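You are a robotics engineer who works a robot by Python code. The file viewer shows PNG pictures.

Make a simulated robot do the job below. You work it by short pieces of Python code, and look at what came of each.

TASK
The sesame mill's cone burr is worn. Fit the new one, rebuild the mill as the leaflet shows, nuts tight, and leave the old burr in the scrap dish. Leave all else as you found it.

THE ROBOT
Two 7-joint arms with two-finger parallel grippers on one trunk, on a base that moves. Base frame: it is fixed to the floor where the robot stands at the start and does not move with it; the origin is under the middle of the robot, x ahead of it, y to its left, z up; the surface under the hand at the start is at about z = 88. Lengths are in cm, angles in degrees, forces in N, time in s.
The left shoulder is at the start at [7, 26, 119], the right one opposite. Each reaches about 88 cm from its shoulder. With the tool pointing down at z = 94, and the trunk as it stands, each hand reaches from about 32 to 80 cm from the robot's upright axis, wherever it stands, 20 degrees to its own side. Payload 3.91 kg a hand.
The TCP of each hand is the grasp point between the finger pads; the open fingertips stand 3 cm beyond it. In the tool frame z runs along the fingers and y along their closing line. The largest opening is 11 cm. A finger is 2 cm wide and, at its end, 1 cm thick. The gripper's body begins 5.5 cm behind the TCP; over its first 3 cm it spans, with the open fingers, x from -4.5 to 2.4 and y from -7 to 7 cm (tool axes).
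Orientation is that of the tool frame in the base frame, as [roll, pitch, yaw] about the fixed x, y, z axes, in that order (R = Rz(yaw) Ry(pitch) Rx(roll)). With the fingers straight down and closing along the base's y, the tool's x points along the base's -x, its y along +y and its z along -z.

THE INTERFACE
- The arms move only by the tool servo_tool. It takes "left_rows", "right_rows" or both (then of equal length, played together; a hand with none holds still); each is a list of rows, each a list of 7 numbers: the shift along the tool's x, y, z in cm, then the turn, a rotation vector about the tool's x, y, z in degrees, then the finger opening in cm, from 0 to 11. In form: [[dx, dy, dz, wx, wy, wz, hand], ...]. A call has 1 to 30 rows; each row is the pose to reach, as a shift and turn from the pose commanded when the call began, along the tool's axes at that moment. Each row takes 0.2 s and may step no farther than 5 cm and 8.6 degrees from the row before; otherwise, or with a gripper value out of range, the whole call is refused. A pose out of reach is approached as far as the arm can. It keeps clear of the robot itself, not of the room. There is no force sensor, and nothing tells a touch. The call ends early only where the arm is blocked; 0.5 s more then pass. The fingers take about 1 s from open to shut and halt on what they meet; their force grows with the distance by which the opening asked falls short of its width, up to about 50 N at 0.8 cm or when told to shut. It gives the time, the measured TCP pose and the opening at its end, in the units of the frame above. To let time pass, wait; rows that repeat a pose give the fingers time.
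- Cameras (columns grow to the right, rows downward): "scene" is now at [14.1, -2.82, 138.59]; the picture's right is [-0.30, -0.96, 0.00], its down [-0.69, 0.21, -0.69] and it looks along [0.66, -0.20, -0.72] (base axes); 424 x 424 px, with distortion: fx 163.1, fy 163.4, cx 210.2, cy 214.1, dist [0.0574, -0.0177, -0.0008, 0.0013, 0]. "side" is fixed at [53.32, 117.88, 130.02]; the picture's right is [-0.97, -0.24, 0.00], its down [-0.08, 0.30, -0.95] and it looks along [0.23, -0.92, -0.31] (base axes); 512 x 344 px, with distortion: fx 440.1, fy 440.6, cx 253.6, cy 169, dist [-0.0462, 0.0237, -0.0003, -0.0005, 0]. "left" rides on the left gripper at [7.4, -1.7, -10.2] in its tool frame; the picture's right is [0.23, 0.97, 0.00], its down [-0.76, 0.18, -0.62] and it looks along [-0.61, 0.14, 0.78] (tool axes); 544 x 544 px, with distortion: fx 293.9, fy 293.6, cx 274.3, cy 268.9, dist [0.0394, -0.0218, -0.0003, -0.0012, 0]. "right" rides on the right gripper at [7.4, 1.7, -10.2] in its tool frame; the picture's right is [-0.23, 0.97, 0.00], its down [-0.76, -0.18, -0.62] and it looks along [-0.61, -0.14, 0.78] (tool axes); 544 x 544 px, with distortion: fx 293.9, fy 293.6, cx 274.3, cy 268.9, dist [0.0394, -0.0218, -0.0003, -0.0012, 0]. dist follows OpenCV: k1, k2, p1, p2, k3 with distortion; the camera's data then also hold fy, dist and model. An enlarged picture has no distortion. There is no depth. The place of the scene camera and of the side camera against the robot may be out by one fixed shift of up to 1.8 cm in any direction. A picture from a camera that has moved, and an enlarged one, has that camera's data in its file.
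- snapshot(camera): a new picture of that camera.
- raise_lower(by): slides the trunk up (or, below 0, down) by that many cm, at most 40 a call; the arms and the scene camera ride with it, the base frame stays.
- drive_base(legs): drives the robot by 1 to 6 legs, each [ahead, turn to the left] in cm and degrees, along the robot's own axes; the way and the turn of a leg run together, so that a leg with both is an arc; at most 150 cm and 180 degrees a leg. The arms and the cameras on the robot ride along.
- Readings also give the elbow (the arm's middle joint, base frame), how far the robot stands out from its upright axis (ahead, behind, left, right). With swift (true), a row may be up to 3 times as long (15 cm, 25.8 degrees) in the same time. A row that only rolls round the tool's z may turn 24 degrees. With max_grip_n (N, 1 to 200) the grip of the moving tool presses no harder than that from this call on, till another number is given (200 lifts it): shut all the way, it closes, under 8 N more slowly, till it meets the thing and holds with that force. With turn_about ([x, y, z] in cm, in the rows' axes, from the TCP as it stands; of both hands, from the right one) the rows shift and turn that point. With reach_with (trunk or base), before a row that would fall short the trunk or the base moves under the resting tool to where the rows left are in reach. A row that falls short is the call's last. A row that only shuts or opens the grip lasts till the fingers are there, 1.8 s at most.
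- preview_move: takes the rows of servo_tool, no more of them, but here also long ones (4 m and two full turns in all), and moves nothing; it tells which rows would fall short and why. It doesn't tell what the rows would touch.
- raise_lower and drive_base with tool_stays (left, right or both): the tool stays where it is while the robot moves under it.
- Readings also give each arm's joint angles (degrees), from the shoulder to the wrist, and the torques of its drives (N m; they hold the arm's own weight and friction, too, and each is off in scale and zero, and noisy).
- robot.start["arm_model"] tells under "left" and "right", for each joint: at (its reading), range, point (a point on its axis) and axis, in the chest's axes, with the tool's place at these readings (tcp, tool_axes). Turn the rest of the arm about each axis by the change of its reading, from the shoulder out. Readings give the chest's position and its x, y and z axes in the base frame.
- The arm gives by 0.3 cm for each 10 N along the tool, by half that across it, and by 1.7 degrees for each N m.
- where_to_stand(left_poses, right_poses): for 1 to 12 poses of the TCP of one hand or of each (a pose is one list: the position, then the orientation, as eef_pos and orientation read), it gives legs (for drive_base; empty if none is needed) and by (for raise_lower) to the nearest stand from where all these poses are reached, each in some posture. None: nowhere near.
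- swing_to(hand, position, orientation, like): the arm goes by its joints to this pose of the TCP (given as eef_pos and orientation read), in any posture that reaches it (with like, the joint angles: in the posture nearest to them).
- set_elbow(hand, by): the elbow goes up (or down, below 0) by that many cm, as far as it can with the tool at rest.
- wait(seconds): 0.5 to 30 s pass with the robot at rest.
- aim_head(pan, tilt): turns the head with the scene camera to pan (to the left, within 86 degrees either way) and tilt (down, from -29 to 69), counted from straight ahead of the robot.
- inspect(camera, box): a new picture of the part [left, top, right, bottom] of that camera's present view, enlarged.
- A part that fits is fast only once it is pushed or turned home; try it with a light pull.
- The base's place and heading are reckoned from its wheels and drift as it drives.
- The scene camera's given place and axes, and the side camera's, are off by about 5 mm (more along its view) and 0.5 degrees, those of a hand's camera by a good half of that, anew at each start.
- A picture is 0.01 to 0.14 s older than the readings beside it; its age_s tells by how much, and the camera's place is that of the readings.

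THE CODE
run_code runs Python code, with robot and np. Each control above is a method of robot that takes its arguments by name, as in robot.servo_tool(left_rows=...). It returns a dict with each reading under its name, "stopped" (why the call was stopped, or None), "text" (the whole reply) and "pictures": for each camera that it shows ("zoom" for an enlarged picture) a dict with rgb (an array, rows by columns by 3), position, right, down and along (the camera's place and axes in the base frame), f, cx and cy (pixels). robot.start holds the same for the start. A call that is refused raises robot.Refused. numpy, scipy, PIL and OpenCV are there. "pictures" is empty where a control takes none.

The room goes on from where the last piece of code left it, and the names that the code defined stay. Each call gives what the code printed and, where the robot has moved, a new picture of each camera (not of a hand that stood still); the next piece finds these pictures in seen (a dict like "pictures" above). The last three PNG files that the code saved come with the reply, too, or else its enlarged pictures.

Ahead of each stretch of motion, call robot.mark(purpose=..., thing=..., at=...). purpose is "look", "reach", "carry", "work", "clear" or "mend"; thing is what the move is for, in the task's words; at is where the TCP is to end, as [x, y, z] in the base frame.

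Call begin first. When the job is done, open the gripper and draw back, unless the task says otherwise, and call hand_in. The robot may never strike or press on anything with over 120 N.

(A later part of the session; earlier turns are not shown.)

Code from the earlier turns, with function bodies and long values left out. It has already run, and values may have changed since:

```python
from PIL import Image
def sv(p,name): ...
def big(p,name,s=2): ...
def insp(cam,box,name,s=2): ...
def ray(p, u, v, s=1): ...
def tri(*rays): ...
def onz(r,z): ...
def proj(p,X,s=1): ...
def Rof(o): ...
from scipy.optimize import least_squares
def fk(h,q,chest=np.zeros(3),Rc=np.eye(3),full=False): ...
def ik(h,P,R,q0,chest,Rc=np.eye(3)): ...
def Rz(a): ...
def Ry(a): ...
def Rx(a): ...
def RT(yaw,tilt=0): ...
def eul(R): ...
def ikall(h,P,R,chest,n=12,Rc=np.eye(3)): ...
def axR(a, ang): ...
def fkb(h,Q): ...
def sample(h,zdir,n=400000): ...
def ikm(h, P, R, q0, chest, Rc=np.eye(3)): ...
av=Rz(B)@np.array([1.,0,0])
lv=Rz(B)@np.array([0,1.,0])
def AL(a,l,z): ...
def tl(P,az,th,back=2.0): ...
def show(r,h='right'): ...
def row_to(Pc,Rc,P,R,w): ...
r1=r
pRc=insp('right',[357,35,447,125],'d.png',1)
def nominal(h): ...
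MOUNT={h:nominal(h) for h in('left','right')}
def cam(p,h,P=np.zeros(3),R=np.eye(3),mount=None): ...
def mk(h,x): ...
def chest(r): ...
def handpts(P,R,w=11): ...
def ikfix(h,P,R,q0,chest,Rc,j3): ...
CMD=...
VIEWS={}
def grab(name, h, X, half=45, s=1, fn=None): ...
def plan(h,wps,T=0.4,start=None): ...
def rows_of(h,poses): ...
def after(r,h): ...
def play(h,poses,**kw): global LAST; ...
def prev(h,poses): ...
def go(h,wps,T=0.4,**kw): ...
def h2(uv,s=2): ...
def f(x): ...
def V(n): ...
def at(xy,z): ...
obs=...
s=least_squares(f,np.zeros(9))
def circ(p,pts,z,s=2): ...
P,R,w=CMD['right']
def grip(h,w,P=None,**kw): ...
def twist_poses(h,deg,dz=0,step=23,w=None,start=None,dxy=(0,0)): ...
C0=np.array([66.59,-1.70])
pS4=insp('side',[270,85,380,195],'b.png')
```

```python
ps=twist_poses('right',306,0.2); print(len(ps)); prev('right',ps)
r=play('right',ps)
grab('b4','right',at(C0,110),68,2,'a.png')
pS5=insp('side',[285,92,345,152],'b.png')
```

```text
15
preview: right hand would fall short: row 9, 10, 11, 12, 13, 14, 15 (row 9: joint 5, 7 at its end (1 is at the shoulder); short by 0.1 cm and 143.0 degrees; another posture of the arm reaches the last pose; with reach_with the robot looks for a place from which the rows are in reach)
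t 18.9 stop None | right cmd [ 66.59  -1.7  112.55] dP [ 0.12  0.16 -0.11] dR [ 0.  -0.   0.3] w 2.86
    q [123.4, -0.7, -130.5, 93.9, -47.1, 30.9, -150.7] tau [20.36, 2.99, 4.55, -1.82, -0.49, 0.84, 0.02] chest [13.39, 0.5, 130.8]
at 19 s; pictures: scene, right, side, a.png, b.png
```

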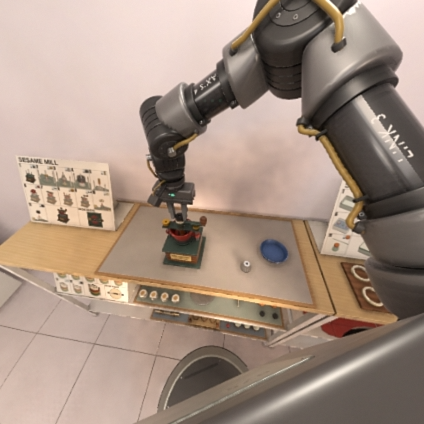

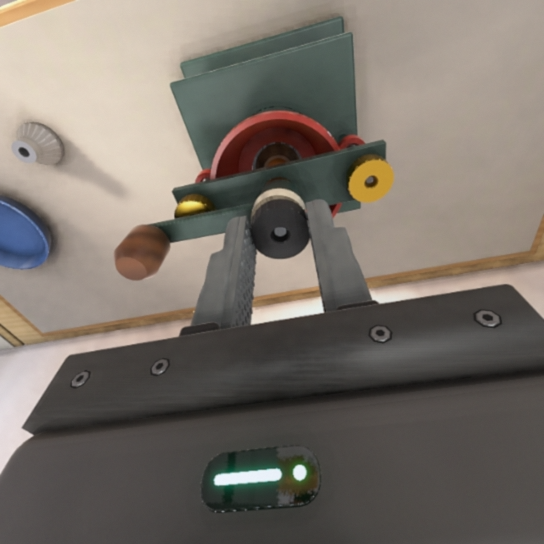

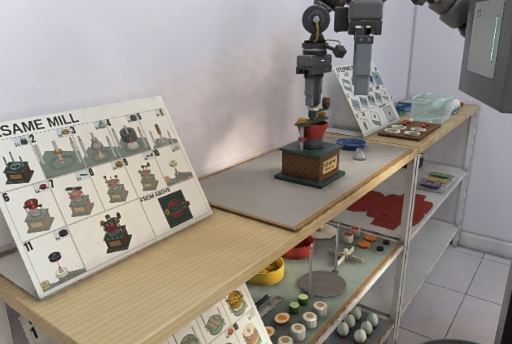

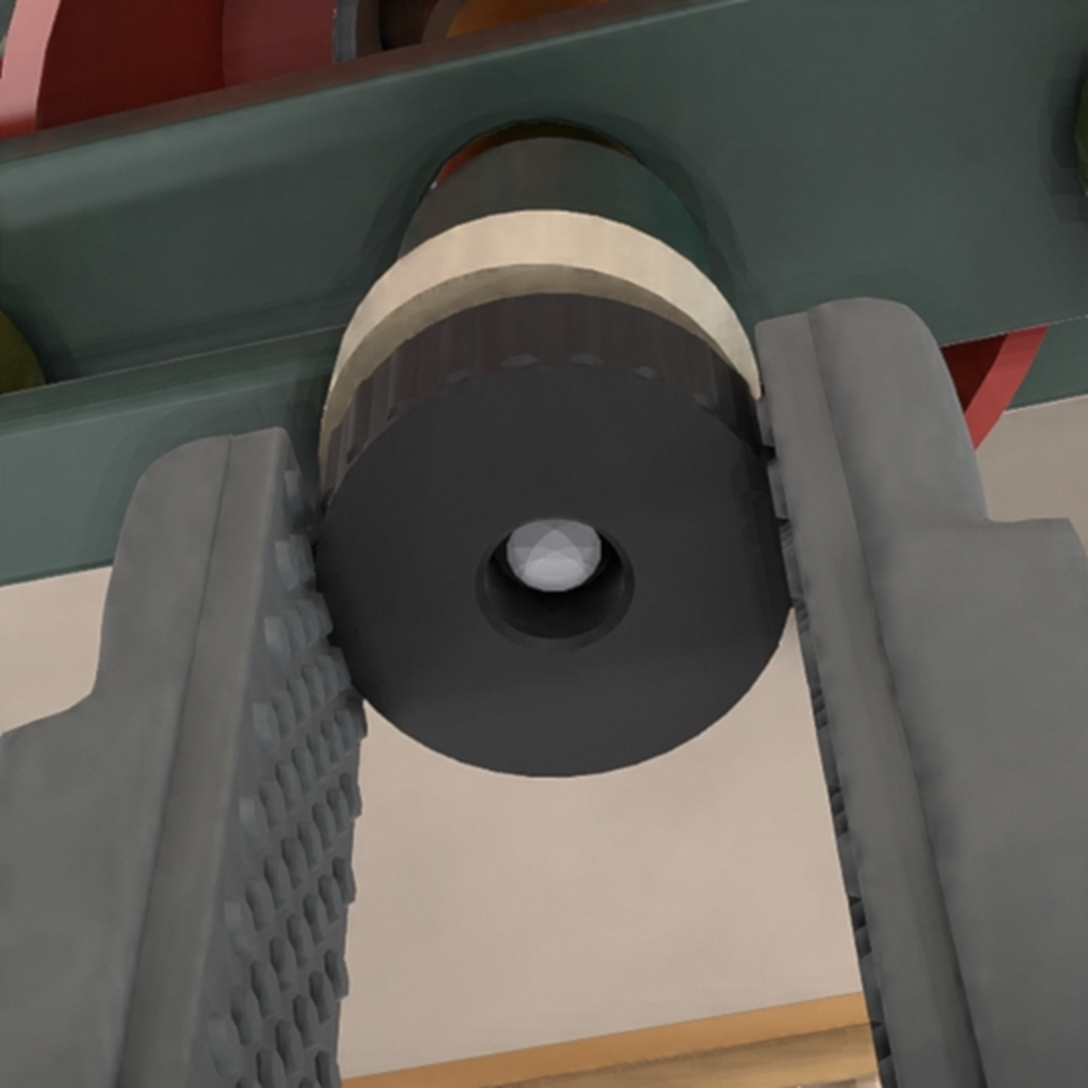

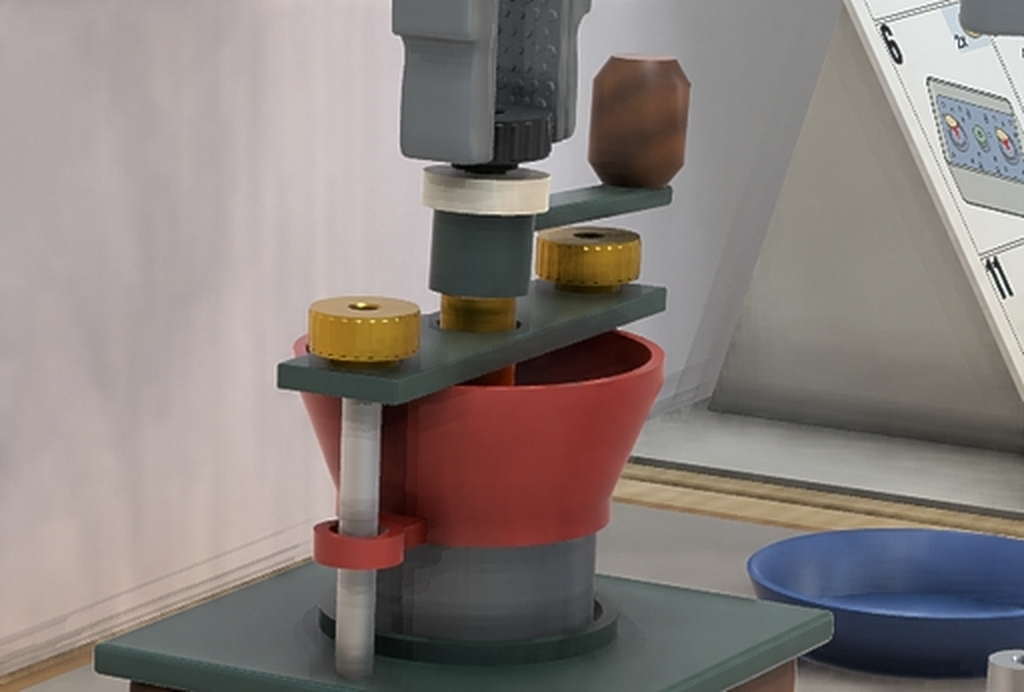

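```python
def rows_of(h,poses):
    Pc,Rc_,_=CMD[h]; out=[]; last=np.zeros(3)
    for P,R,w in poses:
        row=row_to(Pc,Rc_,P,R,min(11,max(0,w))); v=np.array(row[3:6]); a=np.linalg.norm(v)
        if a>1e-6:
            alt=v*(a-360)/a
            if np.linalg.norm(alt-last)<np.linalg.norm(v-last): v=alt
        last=v; row[3:6]=[float(x) for x in v]; out.append(row)
    return out
def j7(h='right'): return LAST[h+'_joint angles'][6]
def rewind(h,deg,z,wopen,thing,xy=None):
    P,R,_=CMD[h]; xy=P[:2] if xy is None else np.array(xy)
    robot.mark(purpose='work',thing=thing,at=at(xy,z).tolist())
    ps=[(P.copy(),R,wopen)]+twist_poses(h,deg,z-P[2],start=(P,R,wopen),dxy=xy-P[:2])
    ps.append((ps[-1][0],ps[-1][1],0))
    return play(h,ps)
def zoomS(X,half=14):
    u,v=proj(robot.start['pictures']['side'],np.array(X)+SOFF)[0]
    return robot.inspect(camera='side',box=[int(u-43),int(v-29),int(u+43),int(v+29)])['pictures']['zoom']
SOFF=np.array([0.0,1.15,0.33])
def pair(name,h,X,fn='a.png',half=45):
    p=grab(name,h,X,half); q=zoomS(X); VIEWS[name+'S']=q
    a=np.asarray(p['rgb']); b=np.asarray(q['rgb']); b=b[37:309,120:392]
    b=np.array(Image.fromarray(b).resize((544,544),Image.LANCZOS))
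    Image.fromarray(np.hstack([a,b])).save(fn)
r=rewind('right',-318,112.47,4.2,'top nut: unscrew')
r=play('right',twist_poses('right',318,0.3))
pair('b5','right',at(C0,110.3))
```

```text
t 23.9 stop None | right cmd [ 66.59  -1.7  112.47] dP [ 0.02  0.06 -0.11] dR [-0.  -0.  -0.2] w 2.83
    q [111.4, 4.9, -109.0, 89.6, -73.1, 21.4, 157.6] tau [21.57, 2.24, 6.25, -1.92, -0.68, -0.15, 0.03] chest [13.3, 0.45, 130.87]
t 27.3 stop None | right cmd [ 66.59  -1.7  112.77] dP [ 0.08  0.15 -0.36] dR [-0.19  0.08 -0.1 ] w 2.83
    q [124.2, -1.4, -131.8, 93.9, -45.5, 31.6, -149.6] tau [23.4, 4.71, 5.56, -4.34, -0.38, -0.05, 0.03] chest [13.43, 0.46, 130.85]
at 27 s; pictures: scene, side, a.png
```

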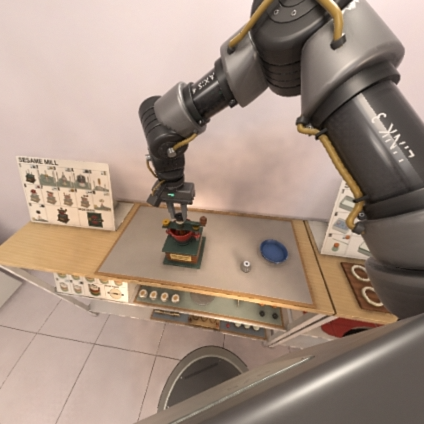

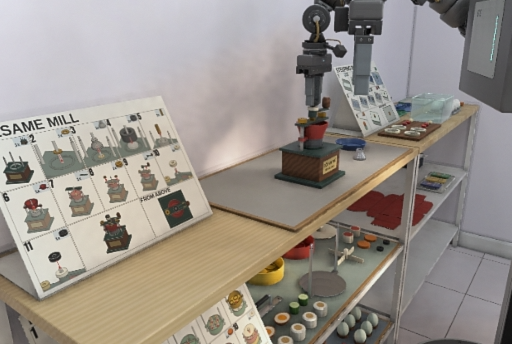

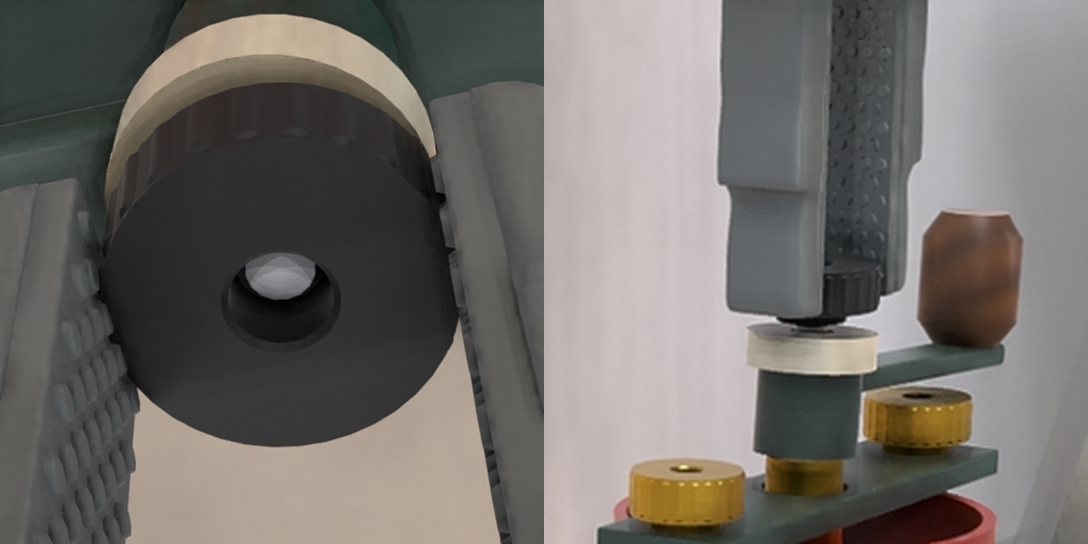

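```python
r=rewind('right',-320,112.60,4.2,'top nut: unscrew')
r=play('right',twist_poses('right',325,0.28))
pair('b6','right',at(C0,110.4))
```

```text
t 32.7 stop None | right cmd [ 66.59  -1.7  112.6 ] dP [0.12 0.06 0.02] dR [ 0.16  0.16 -0.2 ] w 2.82
    q [112.2, 4.7, -110.6, 89.7, -71.4, 22.3, 160.0] tau [21.8, 2.15, 6.78, -2.89, -0.64, 0.12, 0.05] chest [13.26, 0.61, 131.09]
t 36.4 stop None | right cmd [ 66.59  -1.7  112.88] dP [ 0.15  0.11 -0.16] dR [-0.16  0.15  0.  ] w 2.81
    q [123.7, -1.0, -130.8, 93.6, -47.0, 31.4, -155.6] tau [20.47, 3.44, 5.62, -2.68, -0.01, 0.49, 0.03] chest [13.45, 0.51, 131.1]
at 36 s; pictures: scene, right, side, a.png
```

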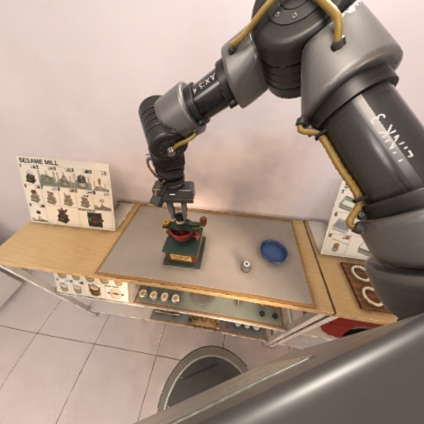

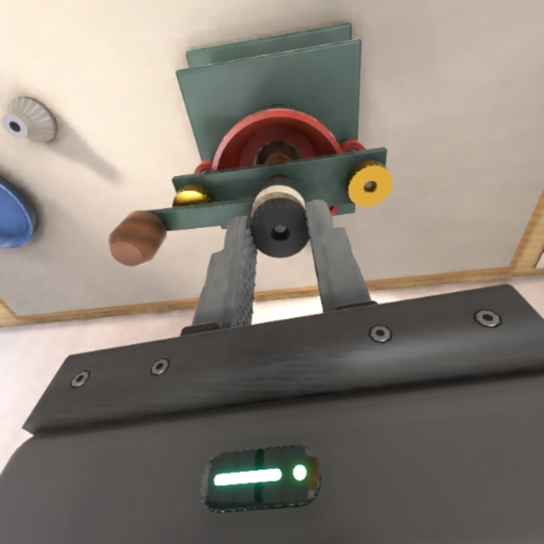

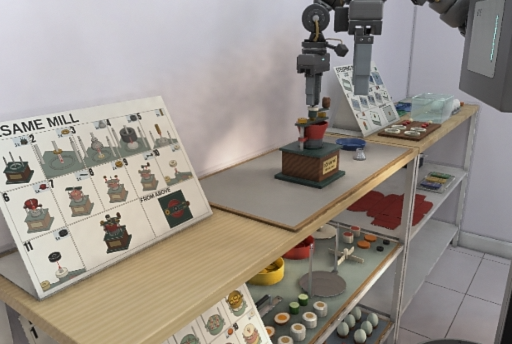

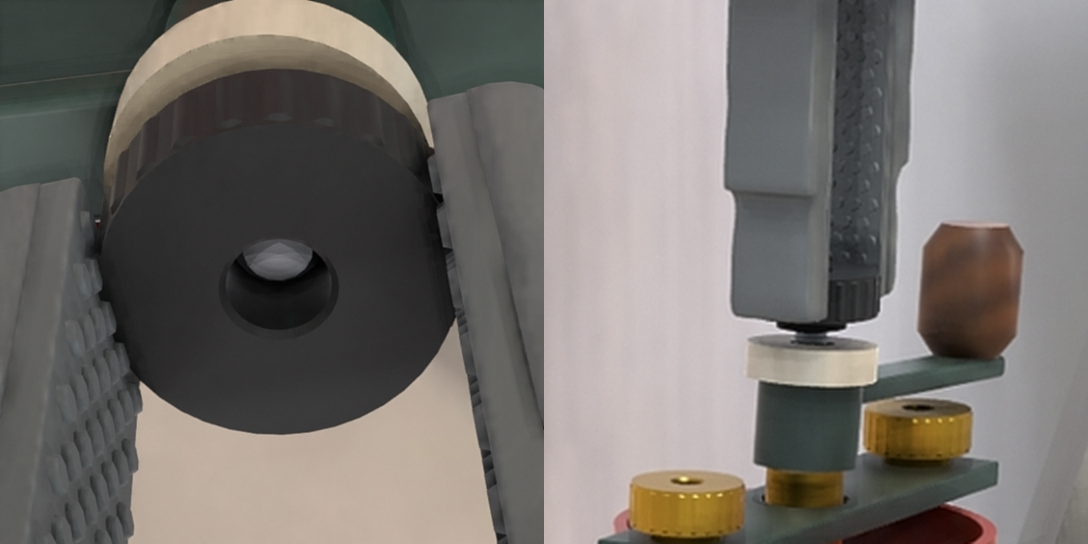

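```python
r=rewind('right',-325,112.66,4.2,'top nut: unscrew')
r=play('right',twist_poses('right',325,0.28))
pair('b7','right',at(C0,110.5))
```

```text
t 41.4 stop None | right cmd [ 66.59  -1.7  112.66] dP [-0.03  0.15 -0.01] dR [-0.1  -0.03 -0.  ] w 2.78
    q [111.2, 5.0, -108.7, 89.6, -73.6, 21.2, 159.4] tau [20.68, 1.63, 6.22, -1.75, -0.7, 0.18, -0.01] chest [13.41, 0.53, 131.16]
t 45.0 stop None | right cmd [ 66.59  -1.7  112.94] dP [ 0.04  0.21 -0.13] dR [-0.1   0.03  0.1 ] w 2.78
    q [124.5, -1.4, -131.8, 94.1, -45.4, 31.6, -154.8] tau [22.4, 4.52, 4.97, -3.83, -0.39, -0.01, -0.03] chest [13.35, 0.51, 130.97]
at 45 s; pictures: scene, side, a.png
```

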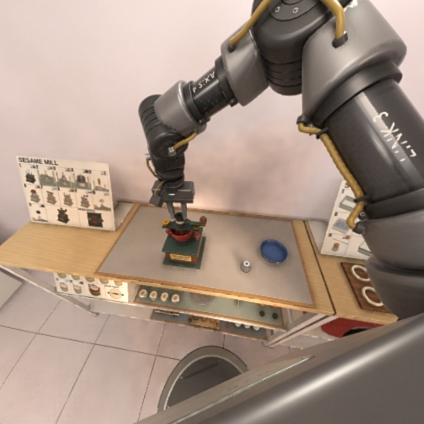

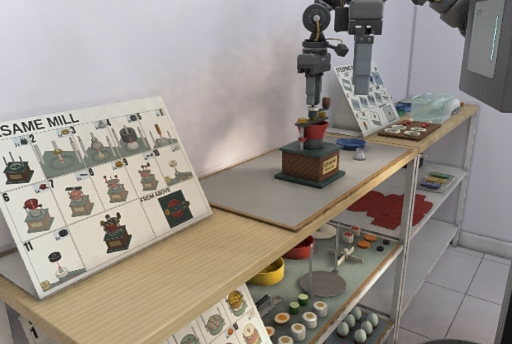

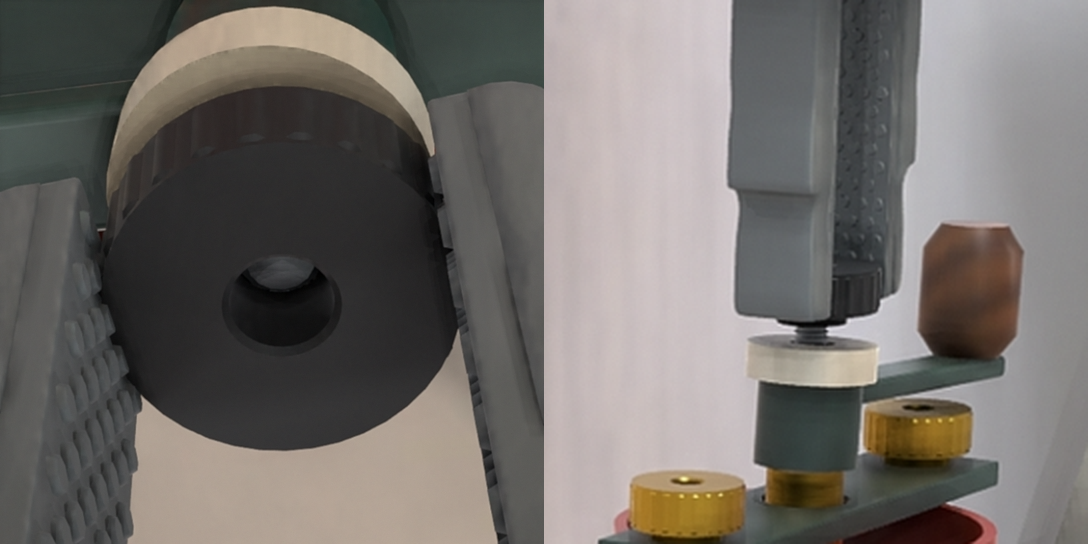

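```python
r=rewind('right',-325,112.78,4.2,'top nut: unscrew')
r=play('right',twist_poses('right',325,0.28))
pair('b8','right',at(C0,110.6))
```

```text
t 50.0 stop None | right cmd [ 66.59  -1.7  112.78] dP [0.09 0.03 0.03] dR [-0.13  0.06  0.1 ] w 2.79
    q [112.5, 4.8, -110.2, 89.8, -72.0, 22.5, 159.8] tau [20.62, 2.82, 6.57, -1.65, -0.42, 0.11, -0.01] chest [13.31, 0.5, 130.95]
t 53.7 stop None | right cmd [ 66.59  -1.7  113.06] dP [0.12 0.12 0.16] dR [ 0.22  0.04 -0.  ] w 2.79
    q [125.5, -1.6, -133.2, 94.4, -43.3, 32.3, -153.9] tau [20.05, 4.33, 4.48, -3.38, -0.56, -0.1, 0.01] chest [13.34, 0.47, 130.93]
at 54 s; pictures: scene, right, side, a.png
```

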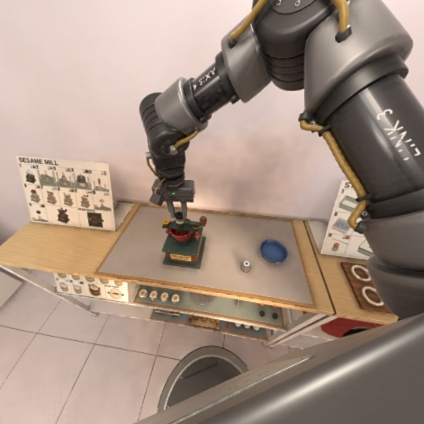

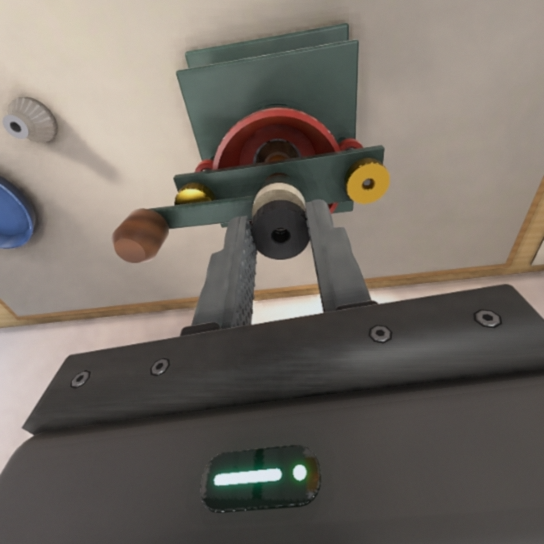

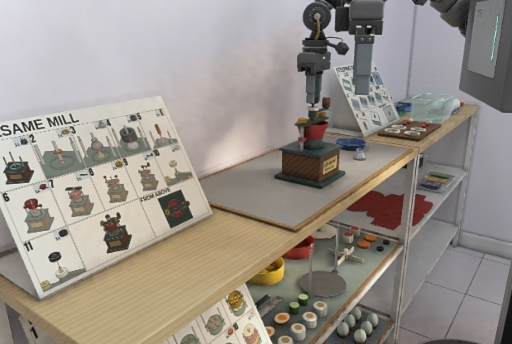

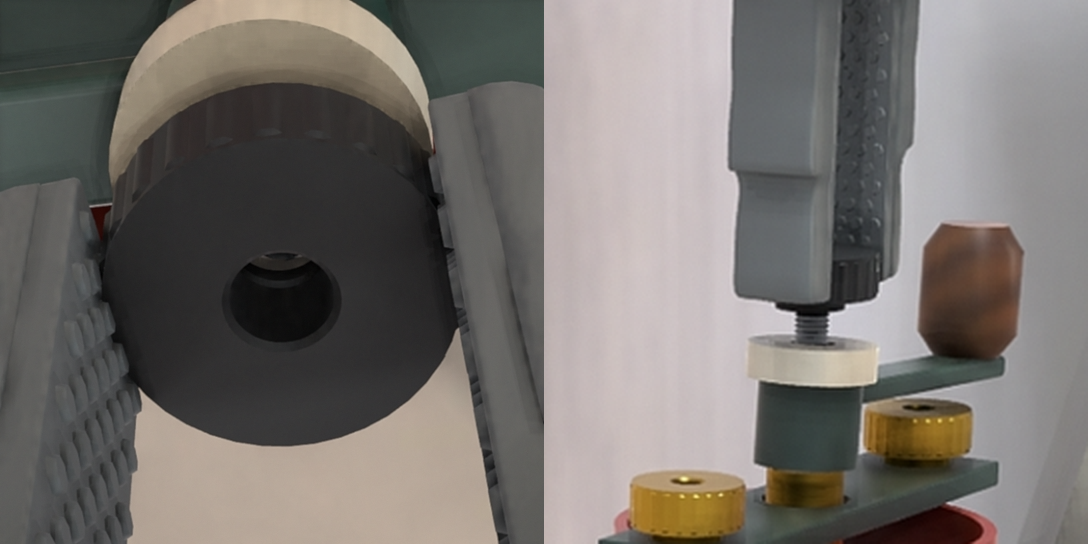

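```python
def Vt(n): p=VIEWS[n]; return cam(p,p['h'])   # view in tool frame
def circfit(p,pts,rad,n,x0,s=1):
    # centre of a circle of known radius and normal n from rim pixels
    n=np.array(n,float); rs=[ray(p,u,v,s) for u,v in pts]
    def f(c): return [np.linalg.norm(o+d*((c-o)@n)/(d@n)-c)-rad for o,d in rs]
    q=least_squares(f,np.array(x0,float)); return q.x,np.abs(q.fun).max().round(3)
print('nut in tool',circfit(Vt('b8'),[(281,446),(281,137),(106,300),(160,405),(410,398),(180,168),(390,176)],1.495,(0,0,1),(0,0,2)))
print([onz(ray(Vt('b8'),281,300),z) for z in(2.0,2.1,2.2,2.3)])
pM=cam(seen['right'],'right',*CMD['right'][:2])
Pn=np.array(r1['right_eef_pos']); Rn=Rof(r1['right_orientation'])
g=grab('burrA','right',(53.4,-23.3,91),30,1,'a.png')
pS6=insp('side',[315,130,401,188],'b.png')
```

```text
nut in tool (array([-0.21, -0.01,  2.32]), np.float64(0.037))
[array([0.01, 0.03, 2.  ]), array([-0.05,  0.02,  2.1 ]), array([-0.11,  0.01,  2.2 ]), array([-0.17, -0.01,  2.3 ])]
at 54 s; pictures: a.png, b.png
```

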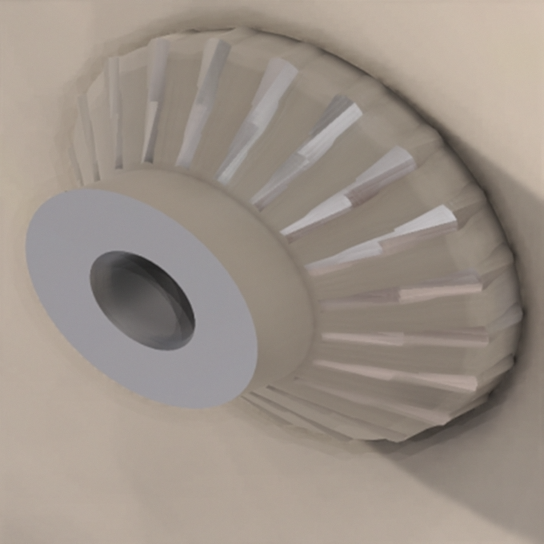

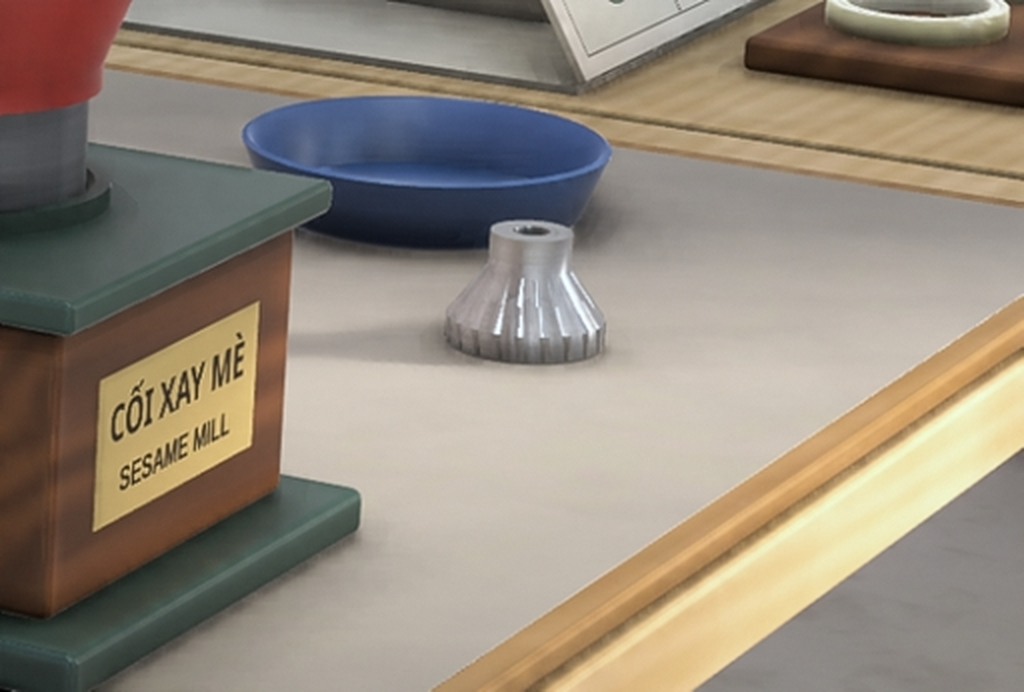

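```python
X,e=tri(ray(cam(pRc,'right',Pn,Rn),1404-1088,290),ray(V('burrA'),143,300)); print('burr top',X,e, X@av,X@lv)
Xs=X+SOFF; print('side pred',proj(pS6,Xs,2),'obs 532,230')
for dz in (3.0,3.1,3.2,3.3): print(dz,proj(pS6,Xs+np.array([0,2.05,-dz]),2)-proj(pS6,Xs,2),'obs dv',363-230)
print('diam px',proj(pS6,Xs+np.array([1,0.0,0]),2)-proj(pS6,Xs,2))
```

```text
burr top [ 53.36 -23.31  92.15] [0.0, 0.0] 58.214328012131226 -1.4220742958405939
side pred [[535.57 237.74]] obs 532,230
3.0 [[ -9.88 127.17]] obs dv 133
3.1 [[-10.16 130.72]] obs dv 133
3.2 [[-10.44 134.27]] obs dv 133
3.3 [[-10.71 137.82]] obs dv 133
diam px [[-37.78  -2.4 ]]
at 54 s; pictures: none, as the robot has not moved
```

```python
ZM=89.05
def yaw_of(R): return np.degrees(np.arctan2(-R[0,1],R[1,1]))
REC={}
REC['black_off']=[x.copy() if hasattr(x,'copy') else x for x in CMD['right']]
print(yaw_of(CMD['right'][1]))
S=AL(52.5,9,0)[:2]; SPOT={'black':S}
robot.mark(purpose='carry',thing='top nut',at=at(S,92.6).tolist())
r=go('right',[dict(P=at(C0,116),v=9),dict(P=at(C0*0.35+S*0.65,115),v=22),dict(P=at(S,108),R=RT(-20),v=22),dict(P=at(S,95),v=22),dict(P=at(S,92.62),v=5)])
pair('k1','right',at(S,90.2))
```

```text
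-16.999999999999957
preview: every row is in reach
t 57.1 stop None | right cmd [ 52.01 -11.5   92.62] dP [ 0.04  0.06 -0.15] dR [-0.22 -0.03 -0.  ] w 2.78
    q [96.0, 12.4, -129.0, 122.6, -54.4, -14.0, -143.2] tau [18.18, 0.27, 5.24, 2.27, -0.12, 0.04, -0.02] chest [13.33, 0.45, 130.94]
at 57 s; pictures: scene, right, side, a.png
```

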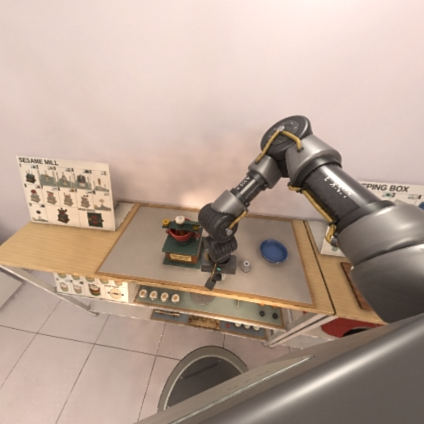

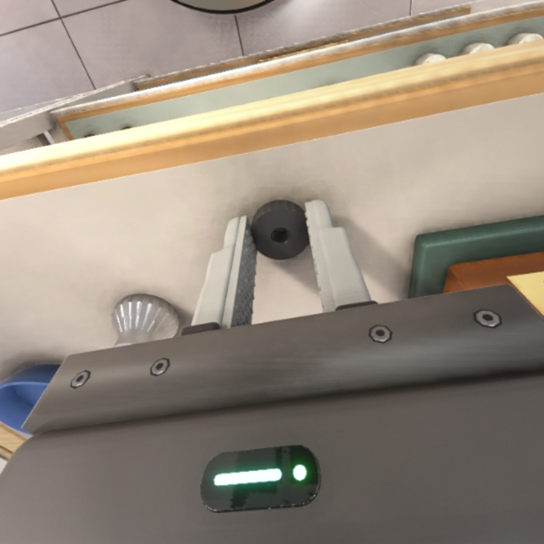

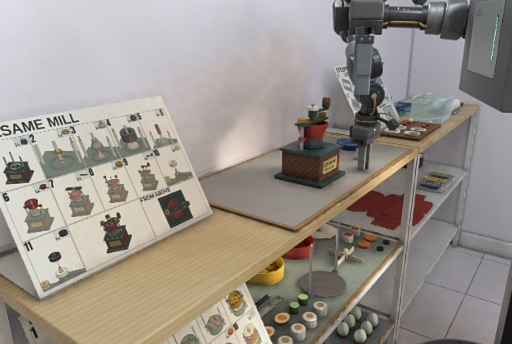

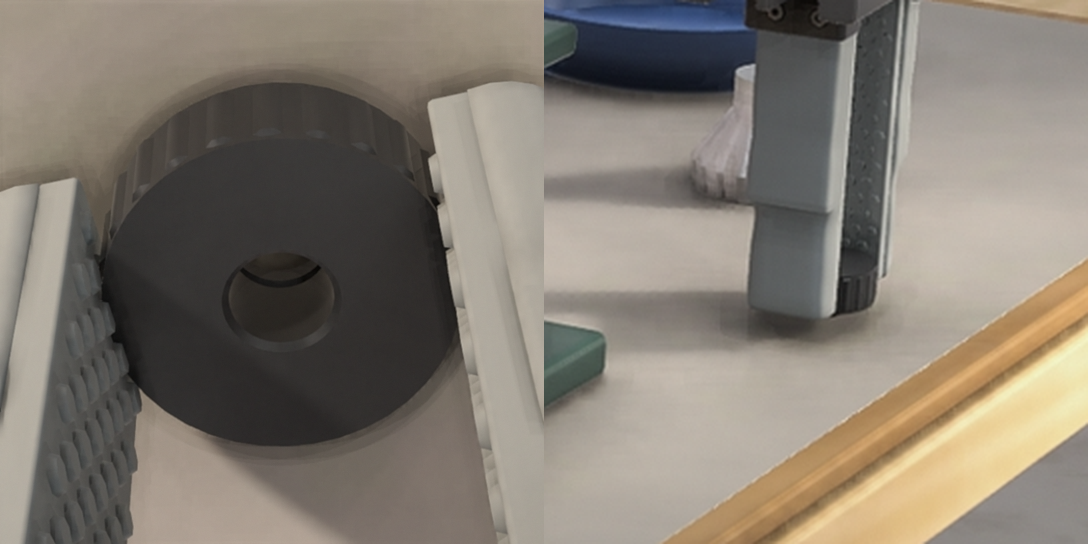

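```python
robot.mark(purpose='clear',thing='top nut',at=at(S,92.58).tolist())
r=grip('right',4.2,at(S,92.58))
REC['black_set']=[x.copy() if hasattr(x,'copy') else x for x in CMD['right']]
pair('k2','right',at(S,90.2))
```

```text
t 57.6 stop None | right cmd [ 52.01 -11.5   92.58] dP [ 0.05  0.06 -0.13] dR [-0.32  0.01 -0.  ] w 4.23
    q [96.0, 12.4, -129.0, 122.6, -54.4, -13.9, -143.3] tau [17.95, 0.24, 5.76, 1.8, -0.15, 0.11, 0.04] chest [13.34, 0.45, 130.94]
at 58 s; pictures: scene, right, side, a.png
```

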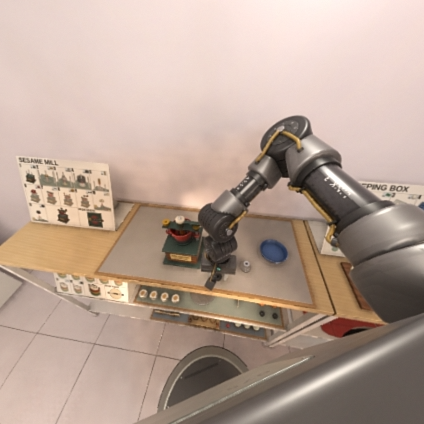

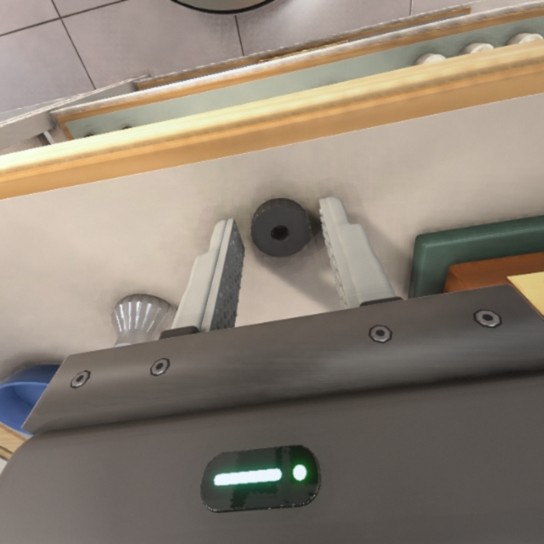

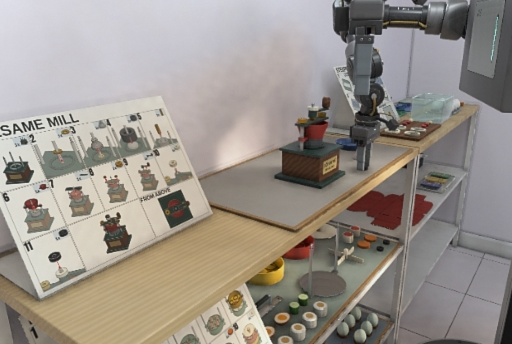

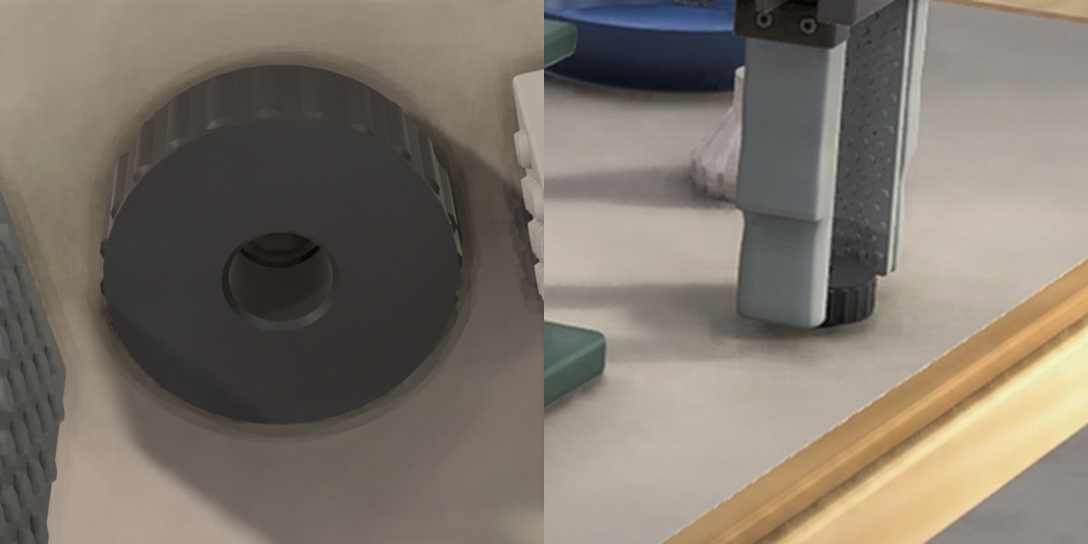

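```python
ZM=88.85
def rec(n,h='right'): REC[n]=[x.copy() if hasattr(x,'copy') else x for x in CMD[h]]
C0=np.array([66.57,-1.70])
robot.mark(purpose='reach',thing='white spacer',at=at(C0,111.35).tolist())
r=go('right',[dict(P=at(S,96),v=12),dict(P=at(S,109),v=22),dict(P=at(C0*0.35+S*0.65,115.5),v=22),dict(P=at(C0,116),v=20),dict(P=at(C0,111.35),v=7)])
pair('s1','right',at(C0,109))
```

```text
preview: every row is in reach
t 61.1 stop None | right cmd [ 66.57  -1.7  111.35] dP [-0.05  0.07 -0.02] dR [-0.28  0.1  -0.  ] w 4.23
    q [117.1, 2.3, -121.3, 92.4, -59.0, 25.9, -157.2] tau [20.53, 2.4, 6.64, -2.22, -0.12, 0.01, 0.09] chest [13.39, 0.54, 131.04]
at 61 s; pictures: scene, right, side, a.png
```

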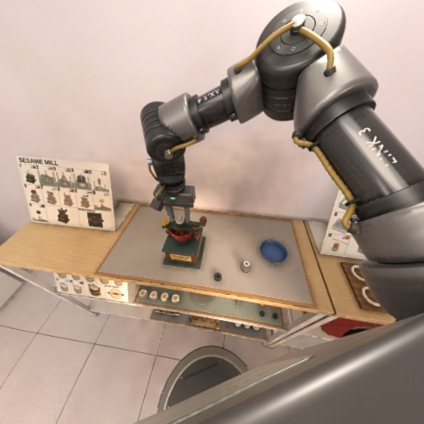

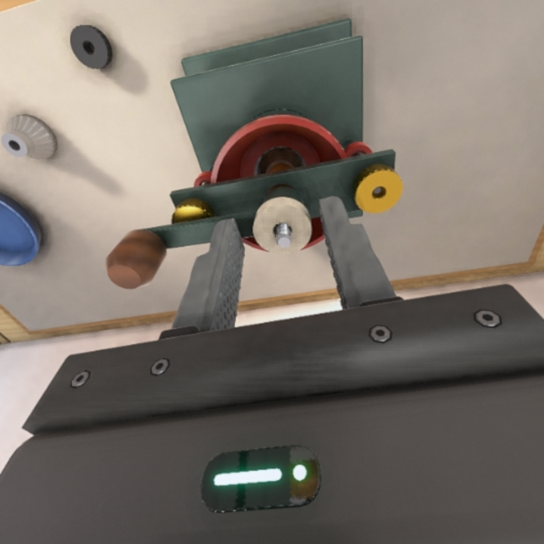

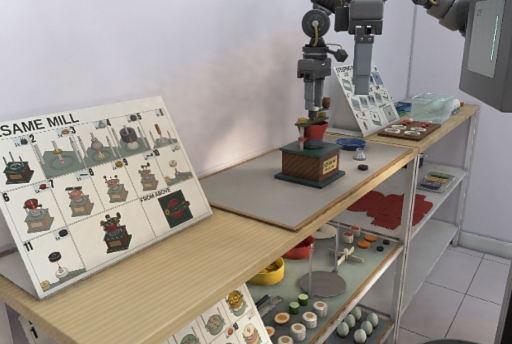

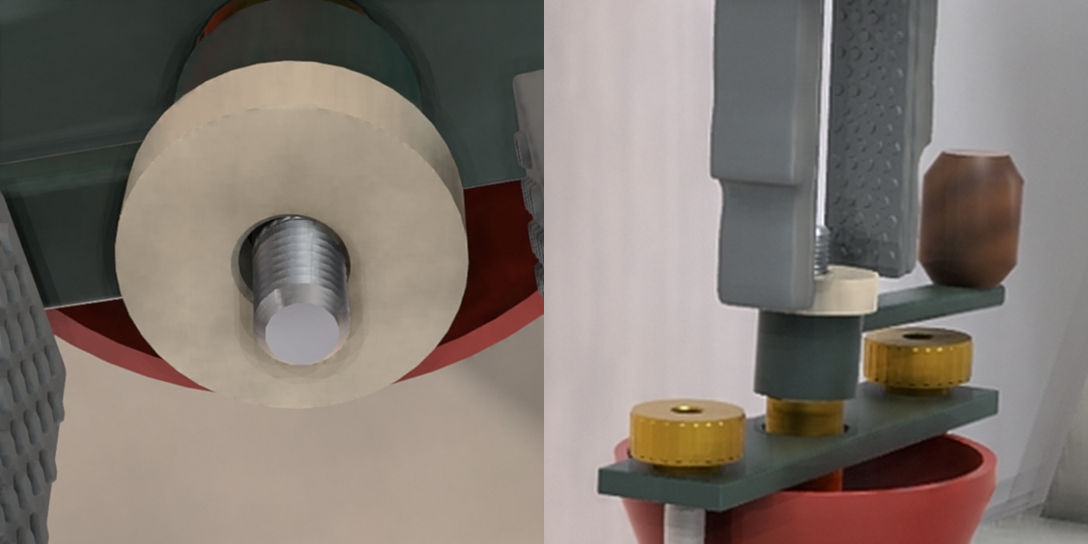

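```python
p=Vt('s1'); 
for z in (2.3,2.4,2.5,2.6,2.7): print(z,circ(p,[(116,255),(467,262),(290,108),(290,408),(170,365),(420,358)],z,1))
for z in (1.0,1.2,1.4,1.6): print(z,onz(ray(p,302,333),z))
# side view helper in picture coords of the pair (right half)
def sidexy(name,X):
    uv=proj(VIEWS[name+'S'],np.atleast_2d(X)+SOFF); return (uv-np.array([120,37])+0.5)*2-0.5+np.array([544,0])
P,R,w=CMD['right']
print('far finger tip corners',sidexy('s1',[P+R@np.array([x,-2.11,3]) for x in(-1,1)]),'near inner',sidexy('s1',[P+R@np.array([1,2.11,3])]))
print('spacer top, bottom front',sidexy('s1',[at(C0,108.95),at(C0+[0,1.5],108.1)]),'stud tip',sidexy('s1',at(C0,110)))
big(VIEWS['s1S'],'b.png',2)
```

```text
2.3 (array([0.07, 0.14]), np.float64(1.443), np.float64(0.016))
2.4 (array([0.01, 0.13]), np.float64(1.454), np.float64(0.016))
2.5 (array([-0.05,  0.12]), np.float64(1.465), np.float64(0.016))
2.6 (array([-0.11,  0.11]), np.float64(1.477), np.float64(0.016))
2.7 (array([-0.17,  0.1 ]), np.float64(1.488), np.float64(0.016))
1.0 [0.25 0.23 1.  ]
1.2 [0.12 0.21 1.2 ]
1.4 [-0.01  0.18  1.4 ]
1.6 [-0.14  0.16  1.6 ]
far finger tip corners [[817.2  284.22]
 [895.37 292.81]] near inner [[811.98 320.54]]
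spacer top, bottom front [[815.74 275.89]
 [806.23 324.61]] stud tip [[817.67 229.92]]
at 61 s; pictures: b.png
```

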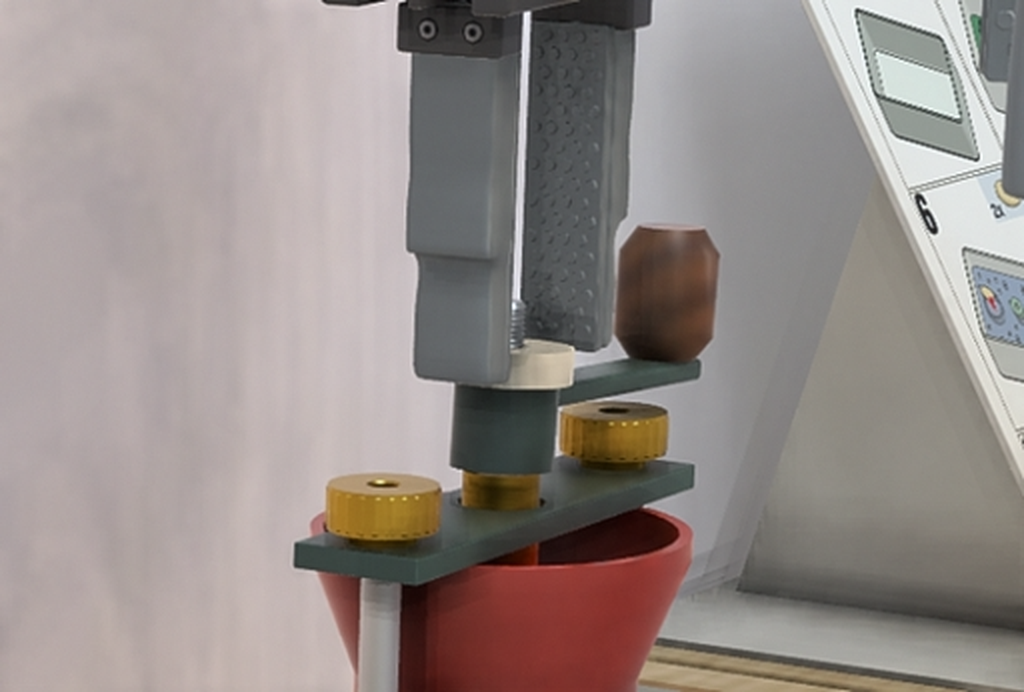

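```python
SOFF=np.array([0.0,1.1,0.6])
C0=np.array([66.60,-1.60])
play('right',[(at(C0,111.14),CMD['right'][1],3.6),(at(C0,111.14),CMD['right'][1],0)],max_grip_n=25); rec('spacer_off')
grab('s2','right',at(C0,109),45,1,'b.png')
S=AL(57.2,9,0)[:2]; SPOT['spacer']=S
robot.mark(purpose='carry',thing='white spacer',at=at(S,92.05).tolist())
M=AL(55.5,16,0)[:2]
r=go('right',[dict(P=at(C0,113),v=5),dict(P=at(C0,116),v=12),dict(P=at(M,115.5),v=22),dict(P=at(S,110),R=RT(-24),v=22),dict(P=at(S,94.5),v=22),dict(P=at(S,92.05),v=5)])
pair('s3','right',at(S,89.7))
```

```text
t 62.3 stop None | right cmd [ 66.6   -1.6  111.14] dP [0.04 0.01 0.08] dR [-0.28  0.1  -0.  ] w 2.86
    q [116.8, 2.0, -121.5, 91.8, -58.9, 25.9, -157.5] tau [21.12, 2.73, 6.36, -2.66, -0.18, 0.17, 0.04] chest [13.39, 0.54, 131.04]
preview: every row is in reach
t 66.0 stop None | right cmd [ 56.36 -13.28  92.05] dP [ 0.08 -0.08 -0.08] dR [-0.31  0.03 -0.1 ] w 2.87
    q [95.0, 17.4, -127.1, 115.4, -55.7, -10.0, -149.4] tau [19.15, -0.85, 6.45, 1.31, -0.11, 0.14, 0.04] chest [13.33, 0.37, 130.88]
at 66 s; pictures: scene, right, side, b.png, a.png
```

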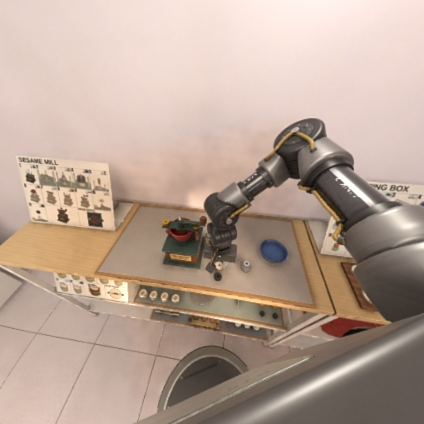

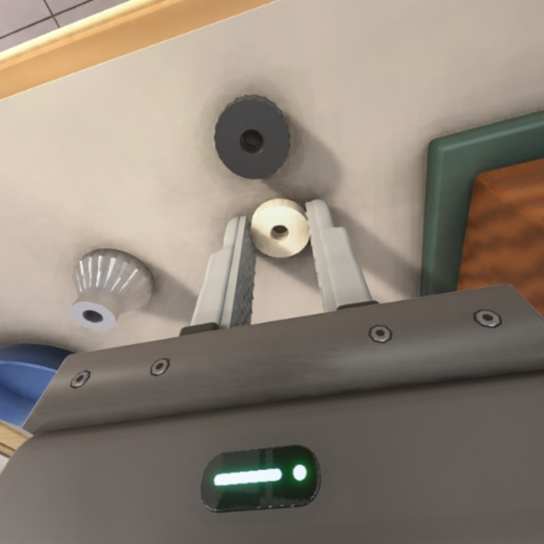

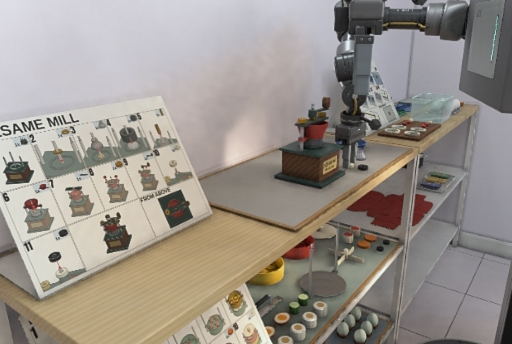

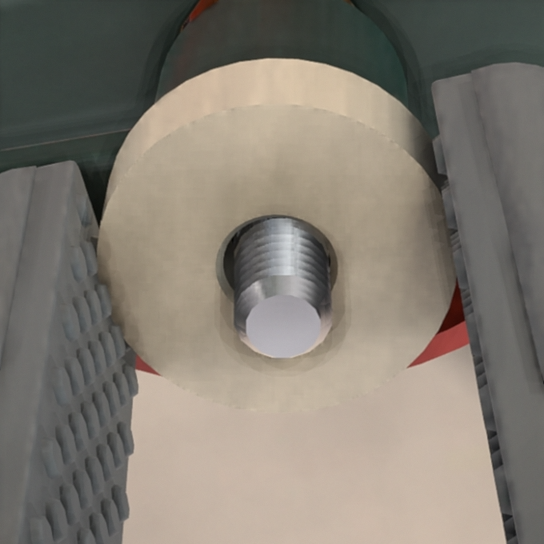

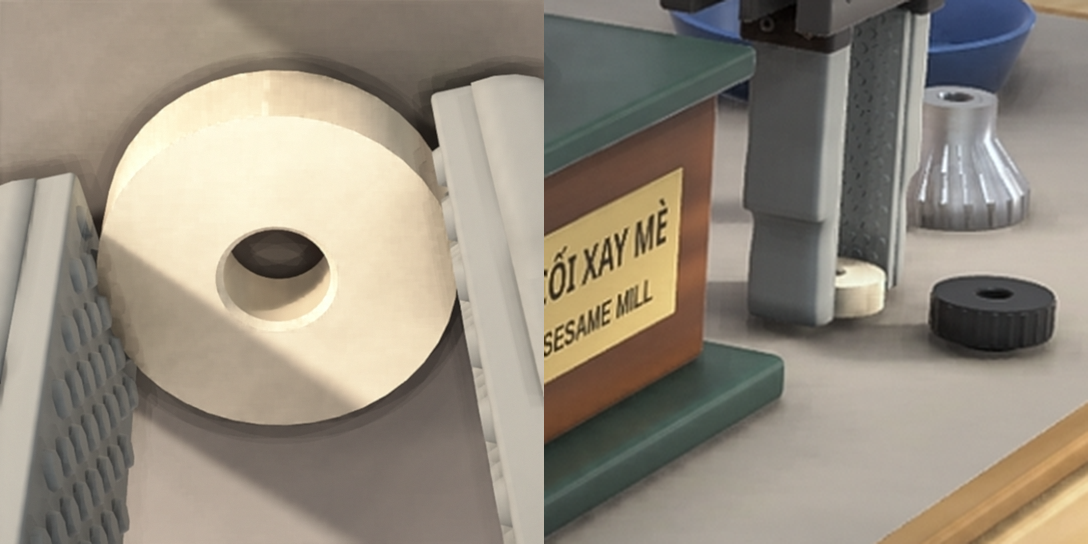

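```python
def yaws(P0,P1,y0,y1,**kw):
    n=int(np.ceil(abs(y1-y0)/80)) or 1
    return [dict(P=np.array(P0)+(np.array(P1)-np.array(P0))*i/n,R=RT(y0+(y1-y0)*i/n),om=110,**kw) for i in range(1,n+1)]
W=AL(60,2,117)
robot.mark(purpose='clear',thing='white spacer',at=W.tolist())
grip('right',4.0,at(S,92.02)); rec('spacer_set')
grab('s4','right',at(S,89.7),45,1,'b.png')
A1=AL(57.5,7,104)
wps=[dict(P=at(S,95),v=12),dict(P=A1,v=22)]+yaws(A1,W,-24,-24-300)
try: r=go('right',wps)
except robot.Refused as ex: print('refused',ex)
ch,Rc=chest(LAST)
q0=np.array(LAST['left_joint angles'])
qT,e=ikfix('left',np.array((58,9,128.)),RT(-100),np.array([140,14,-120,113,-55,42,80.]),ch,Rc,-122); print(qT,e)
for u in np.linspace(0,1,11):
    Pp,Rr_=fk('left',q0+(qT-q0)*u,ch,Rc); hp=handpts(Pp,Rr_)
    print(round(u,2),Pp,'a,l',round(Pp@av),round(Pp@lv),Rr_[:,2],round(hp[:,2].min(),1))
```

```text
t 66.8 stop None | right cmd [ 56.36 -13.28  92.02] dP [-0.02  0.08 -0.04] dR [ 0.18 -0.08 -0.2 ] w 3.99
    q [94.9, 17.8, -127.0, 115.7, -55.3, -10.4, -149.5] tau [18.74, -0.71, 6.21, 1.58, -0.17, 0.14, 0.06] chest [13.34, 0.35, 130.88]
preview: every row is in reach
refused row 5 steps farther than a row can; nothing moved
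[ 144.28    5.53 -122.    105.61  -49.94   45.47   87.79] 1.0841200597756628e-13
0.0 [ 54.1   44.67 123.12] a,l 33 62 [ 0.  0. -1.] 120.1
0.1 [ 50.88  50.57 123.67] a,l 28 66 [ 0.15 -0.18 -0.97] 119.3
0.2 [ 49.36  52.02 121.04] a,l 26 67 [ 0.27 -0.4  -0.88] 115.3
0.3 [ 50.81  49.   117.8 ] a,l 29 65 [ 0.32 -0.61 -0.73] 111.2
0.4 [ 54.32  42.27 116.34] a,l 34 60 [ 0.28 -0.78 -0.56] 109.4
0.5 [ 57.76  33.2  117.52] a,l 41 53 [ 0.13 -0.88 -0.45] 110.8
0.6 [ 59.31  23.55 120.39] a,l 46 44 [-0.07 -0.89 -0.44] 114.1
0.7 [ 58.7   15.16 123.18] a,l 49 36 [-0.23 -0.8  -0.56] 117.5
0.8 [ 57.23   9.55 124.76] a,l 49 30 [-0.29 -0.6  -0.75] 119.7
0.9 [ 56.72   7.52 125.67] a,l 50 28 [-0.2  -0.32 -0.92] 121.4
1.0 [ 58.   9. 128.] a,l 50 30 [-0.  0. -1.] 125.0
at 67 s; pictures: scene, right, side, b.png
```

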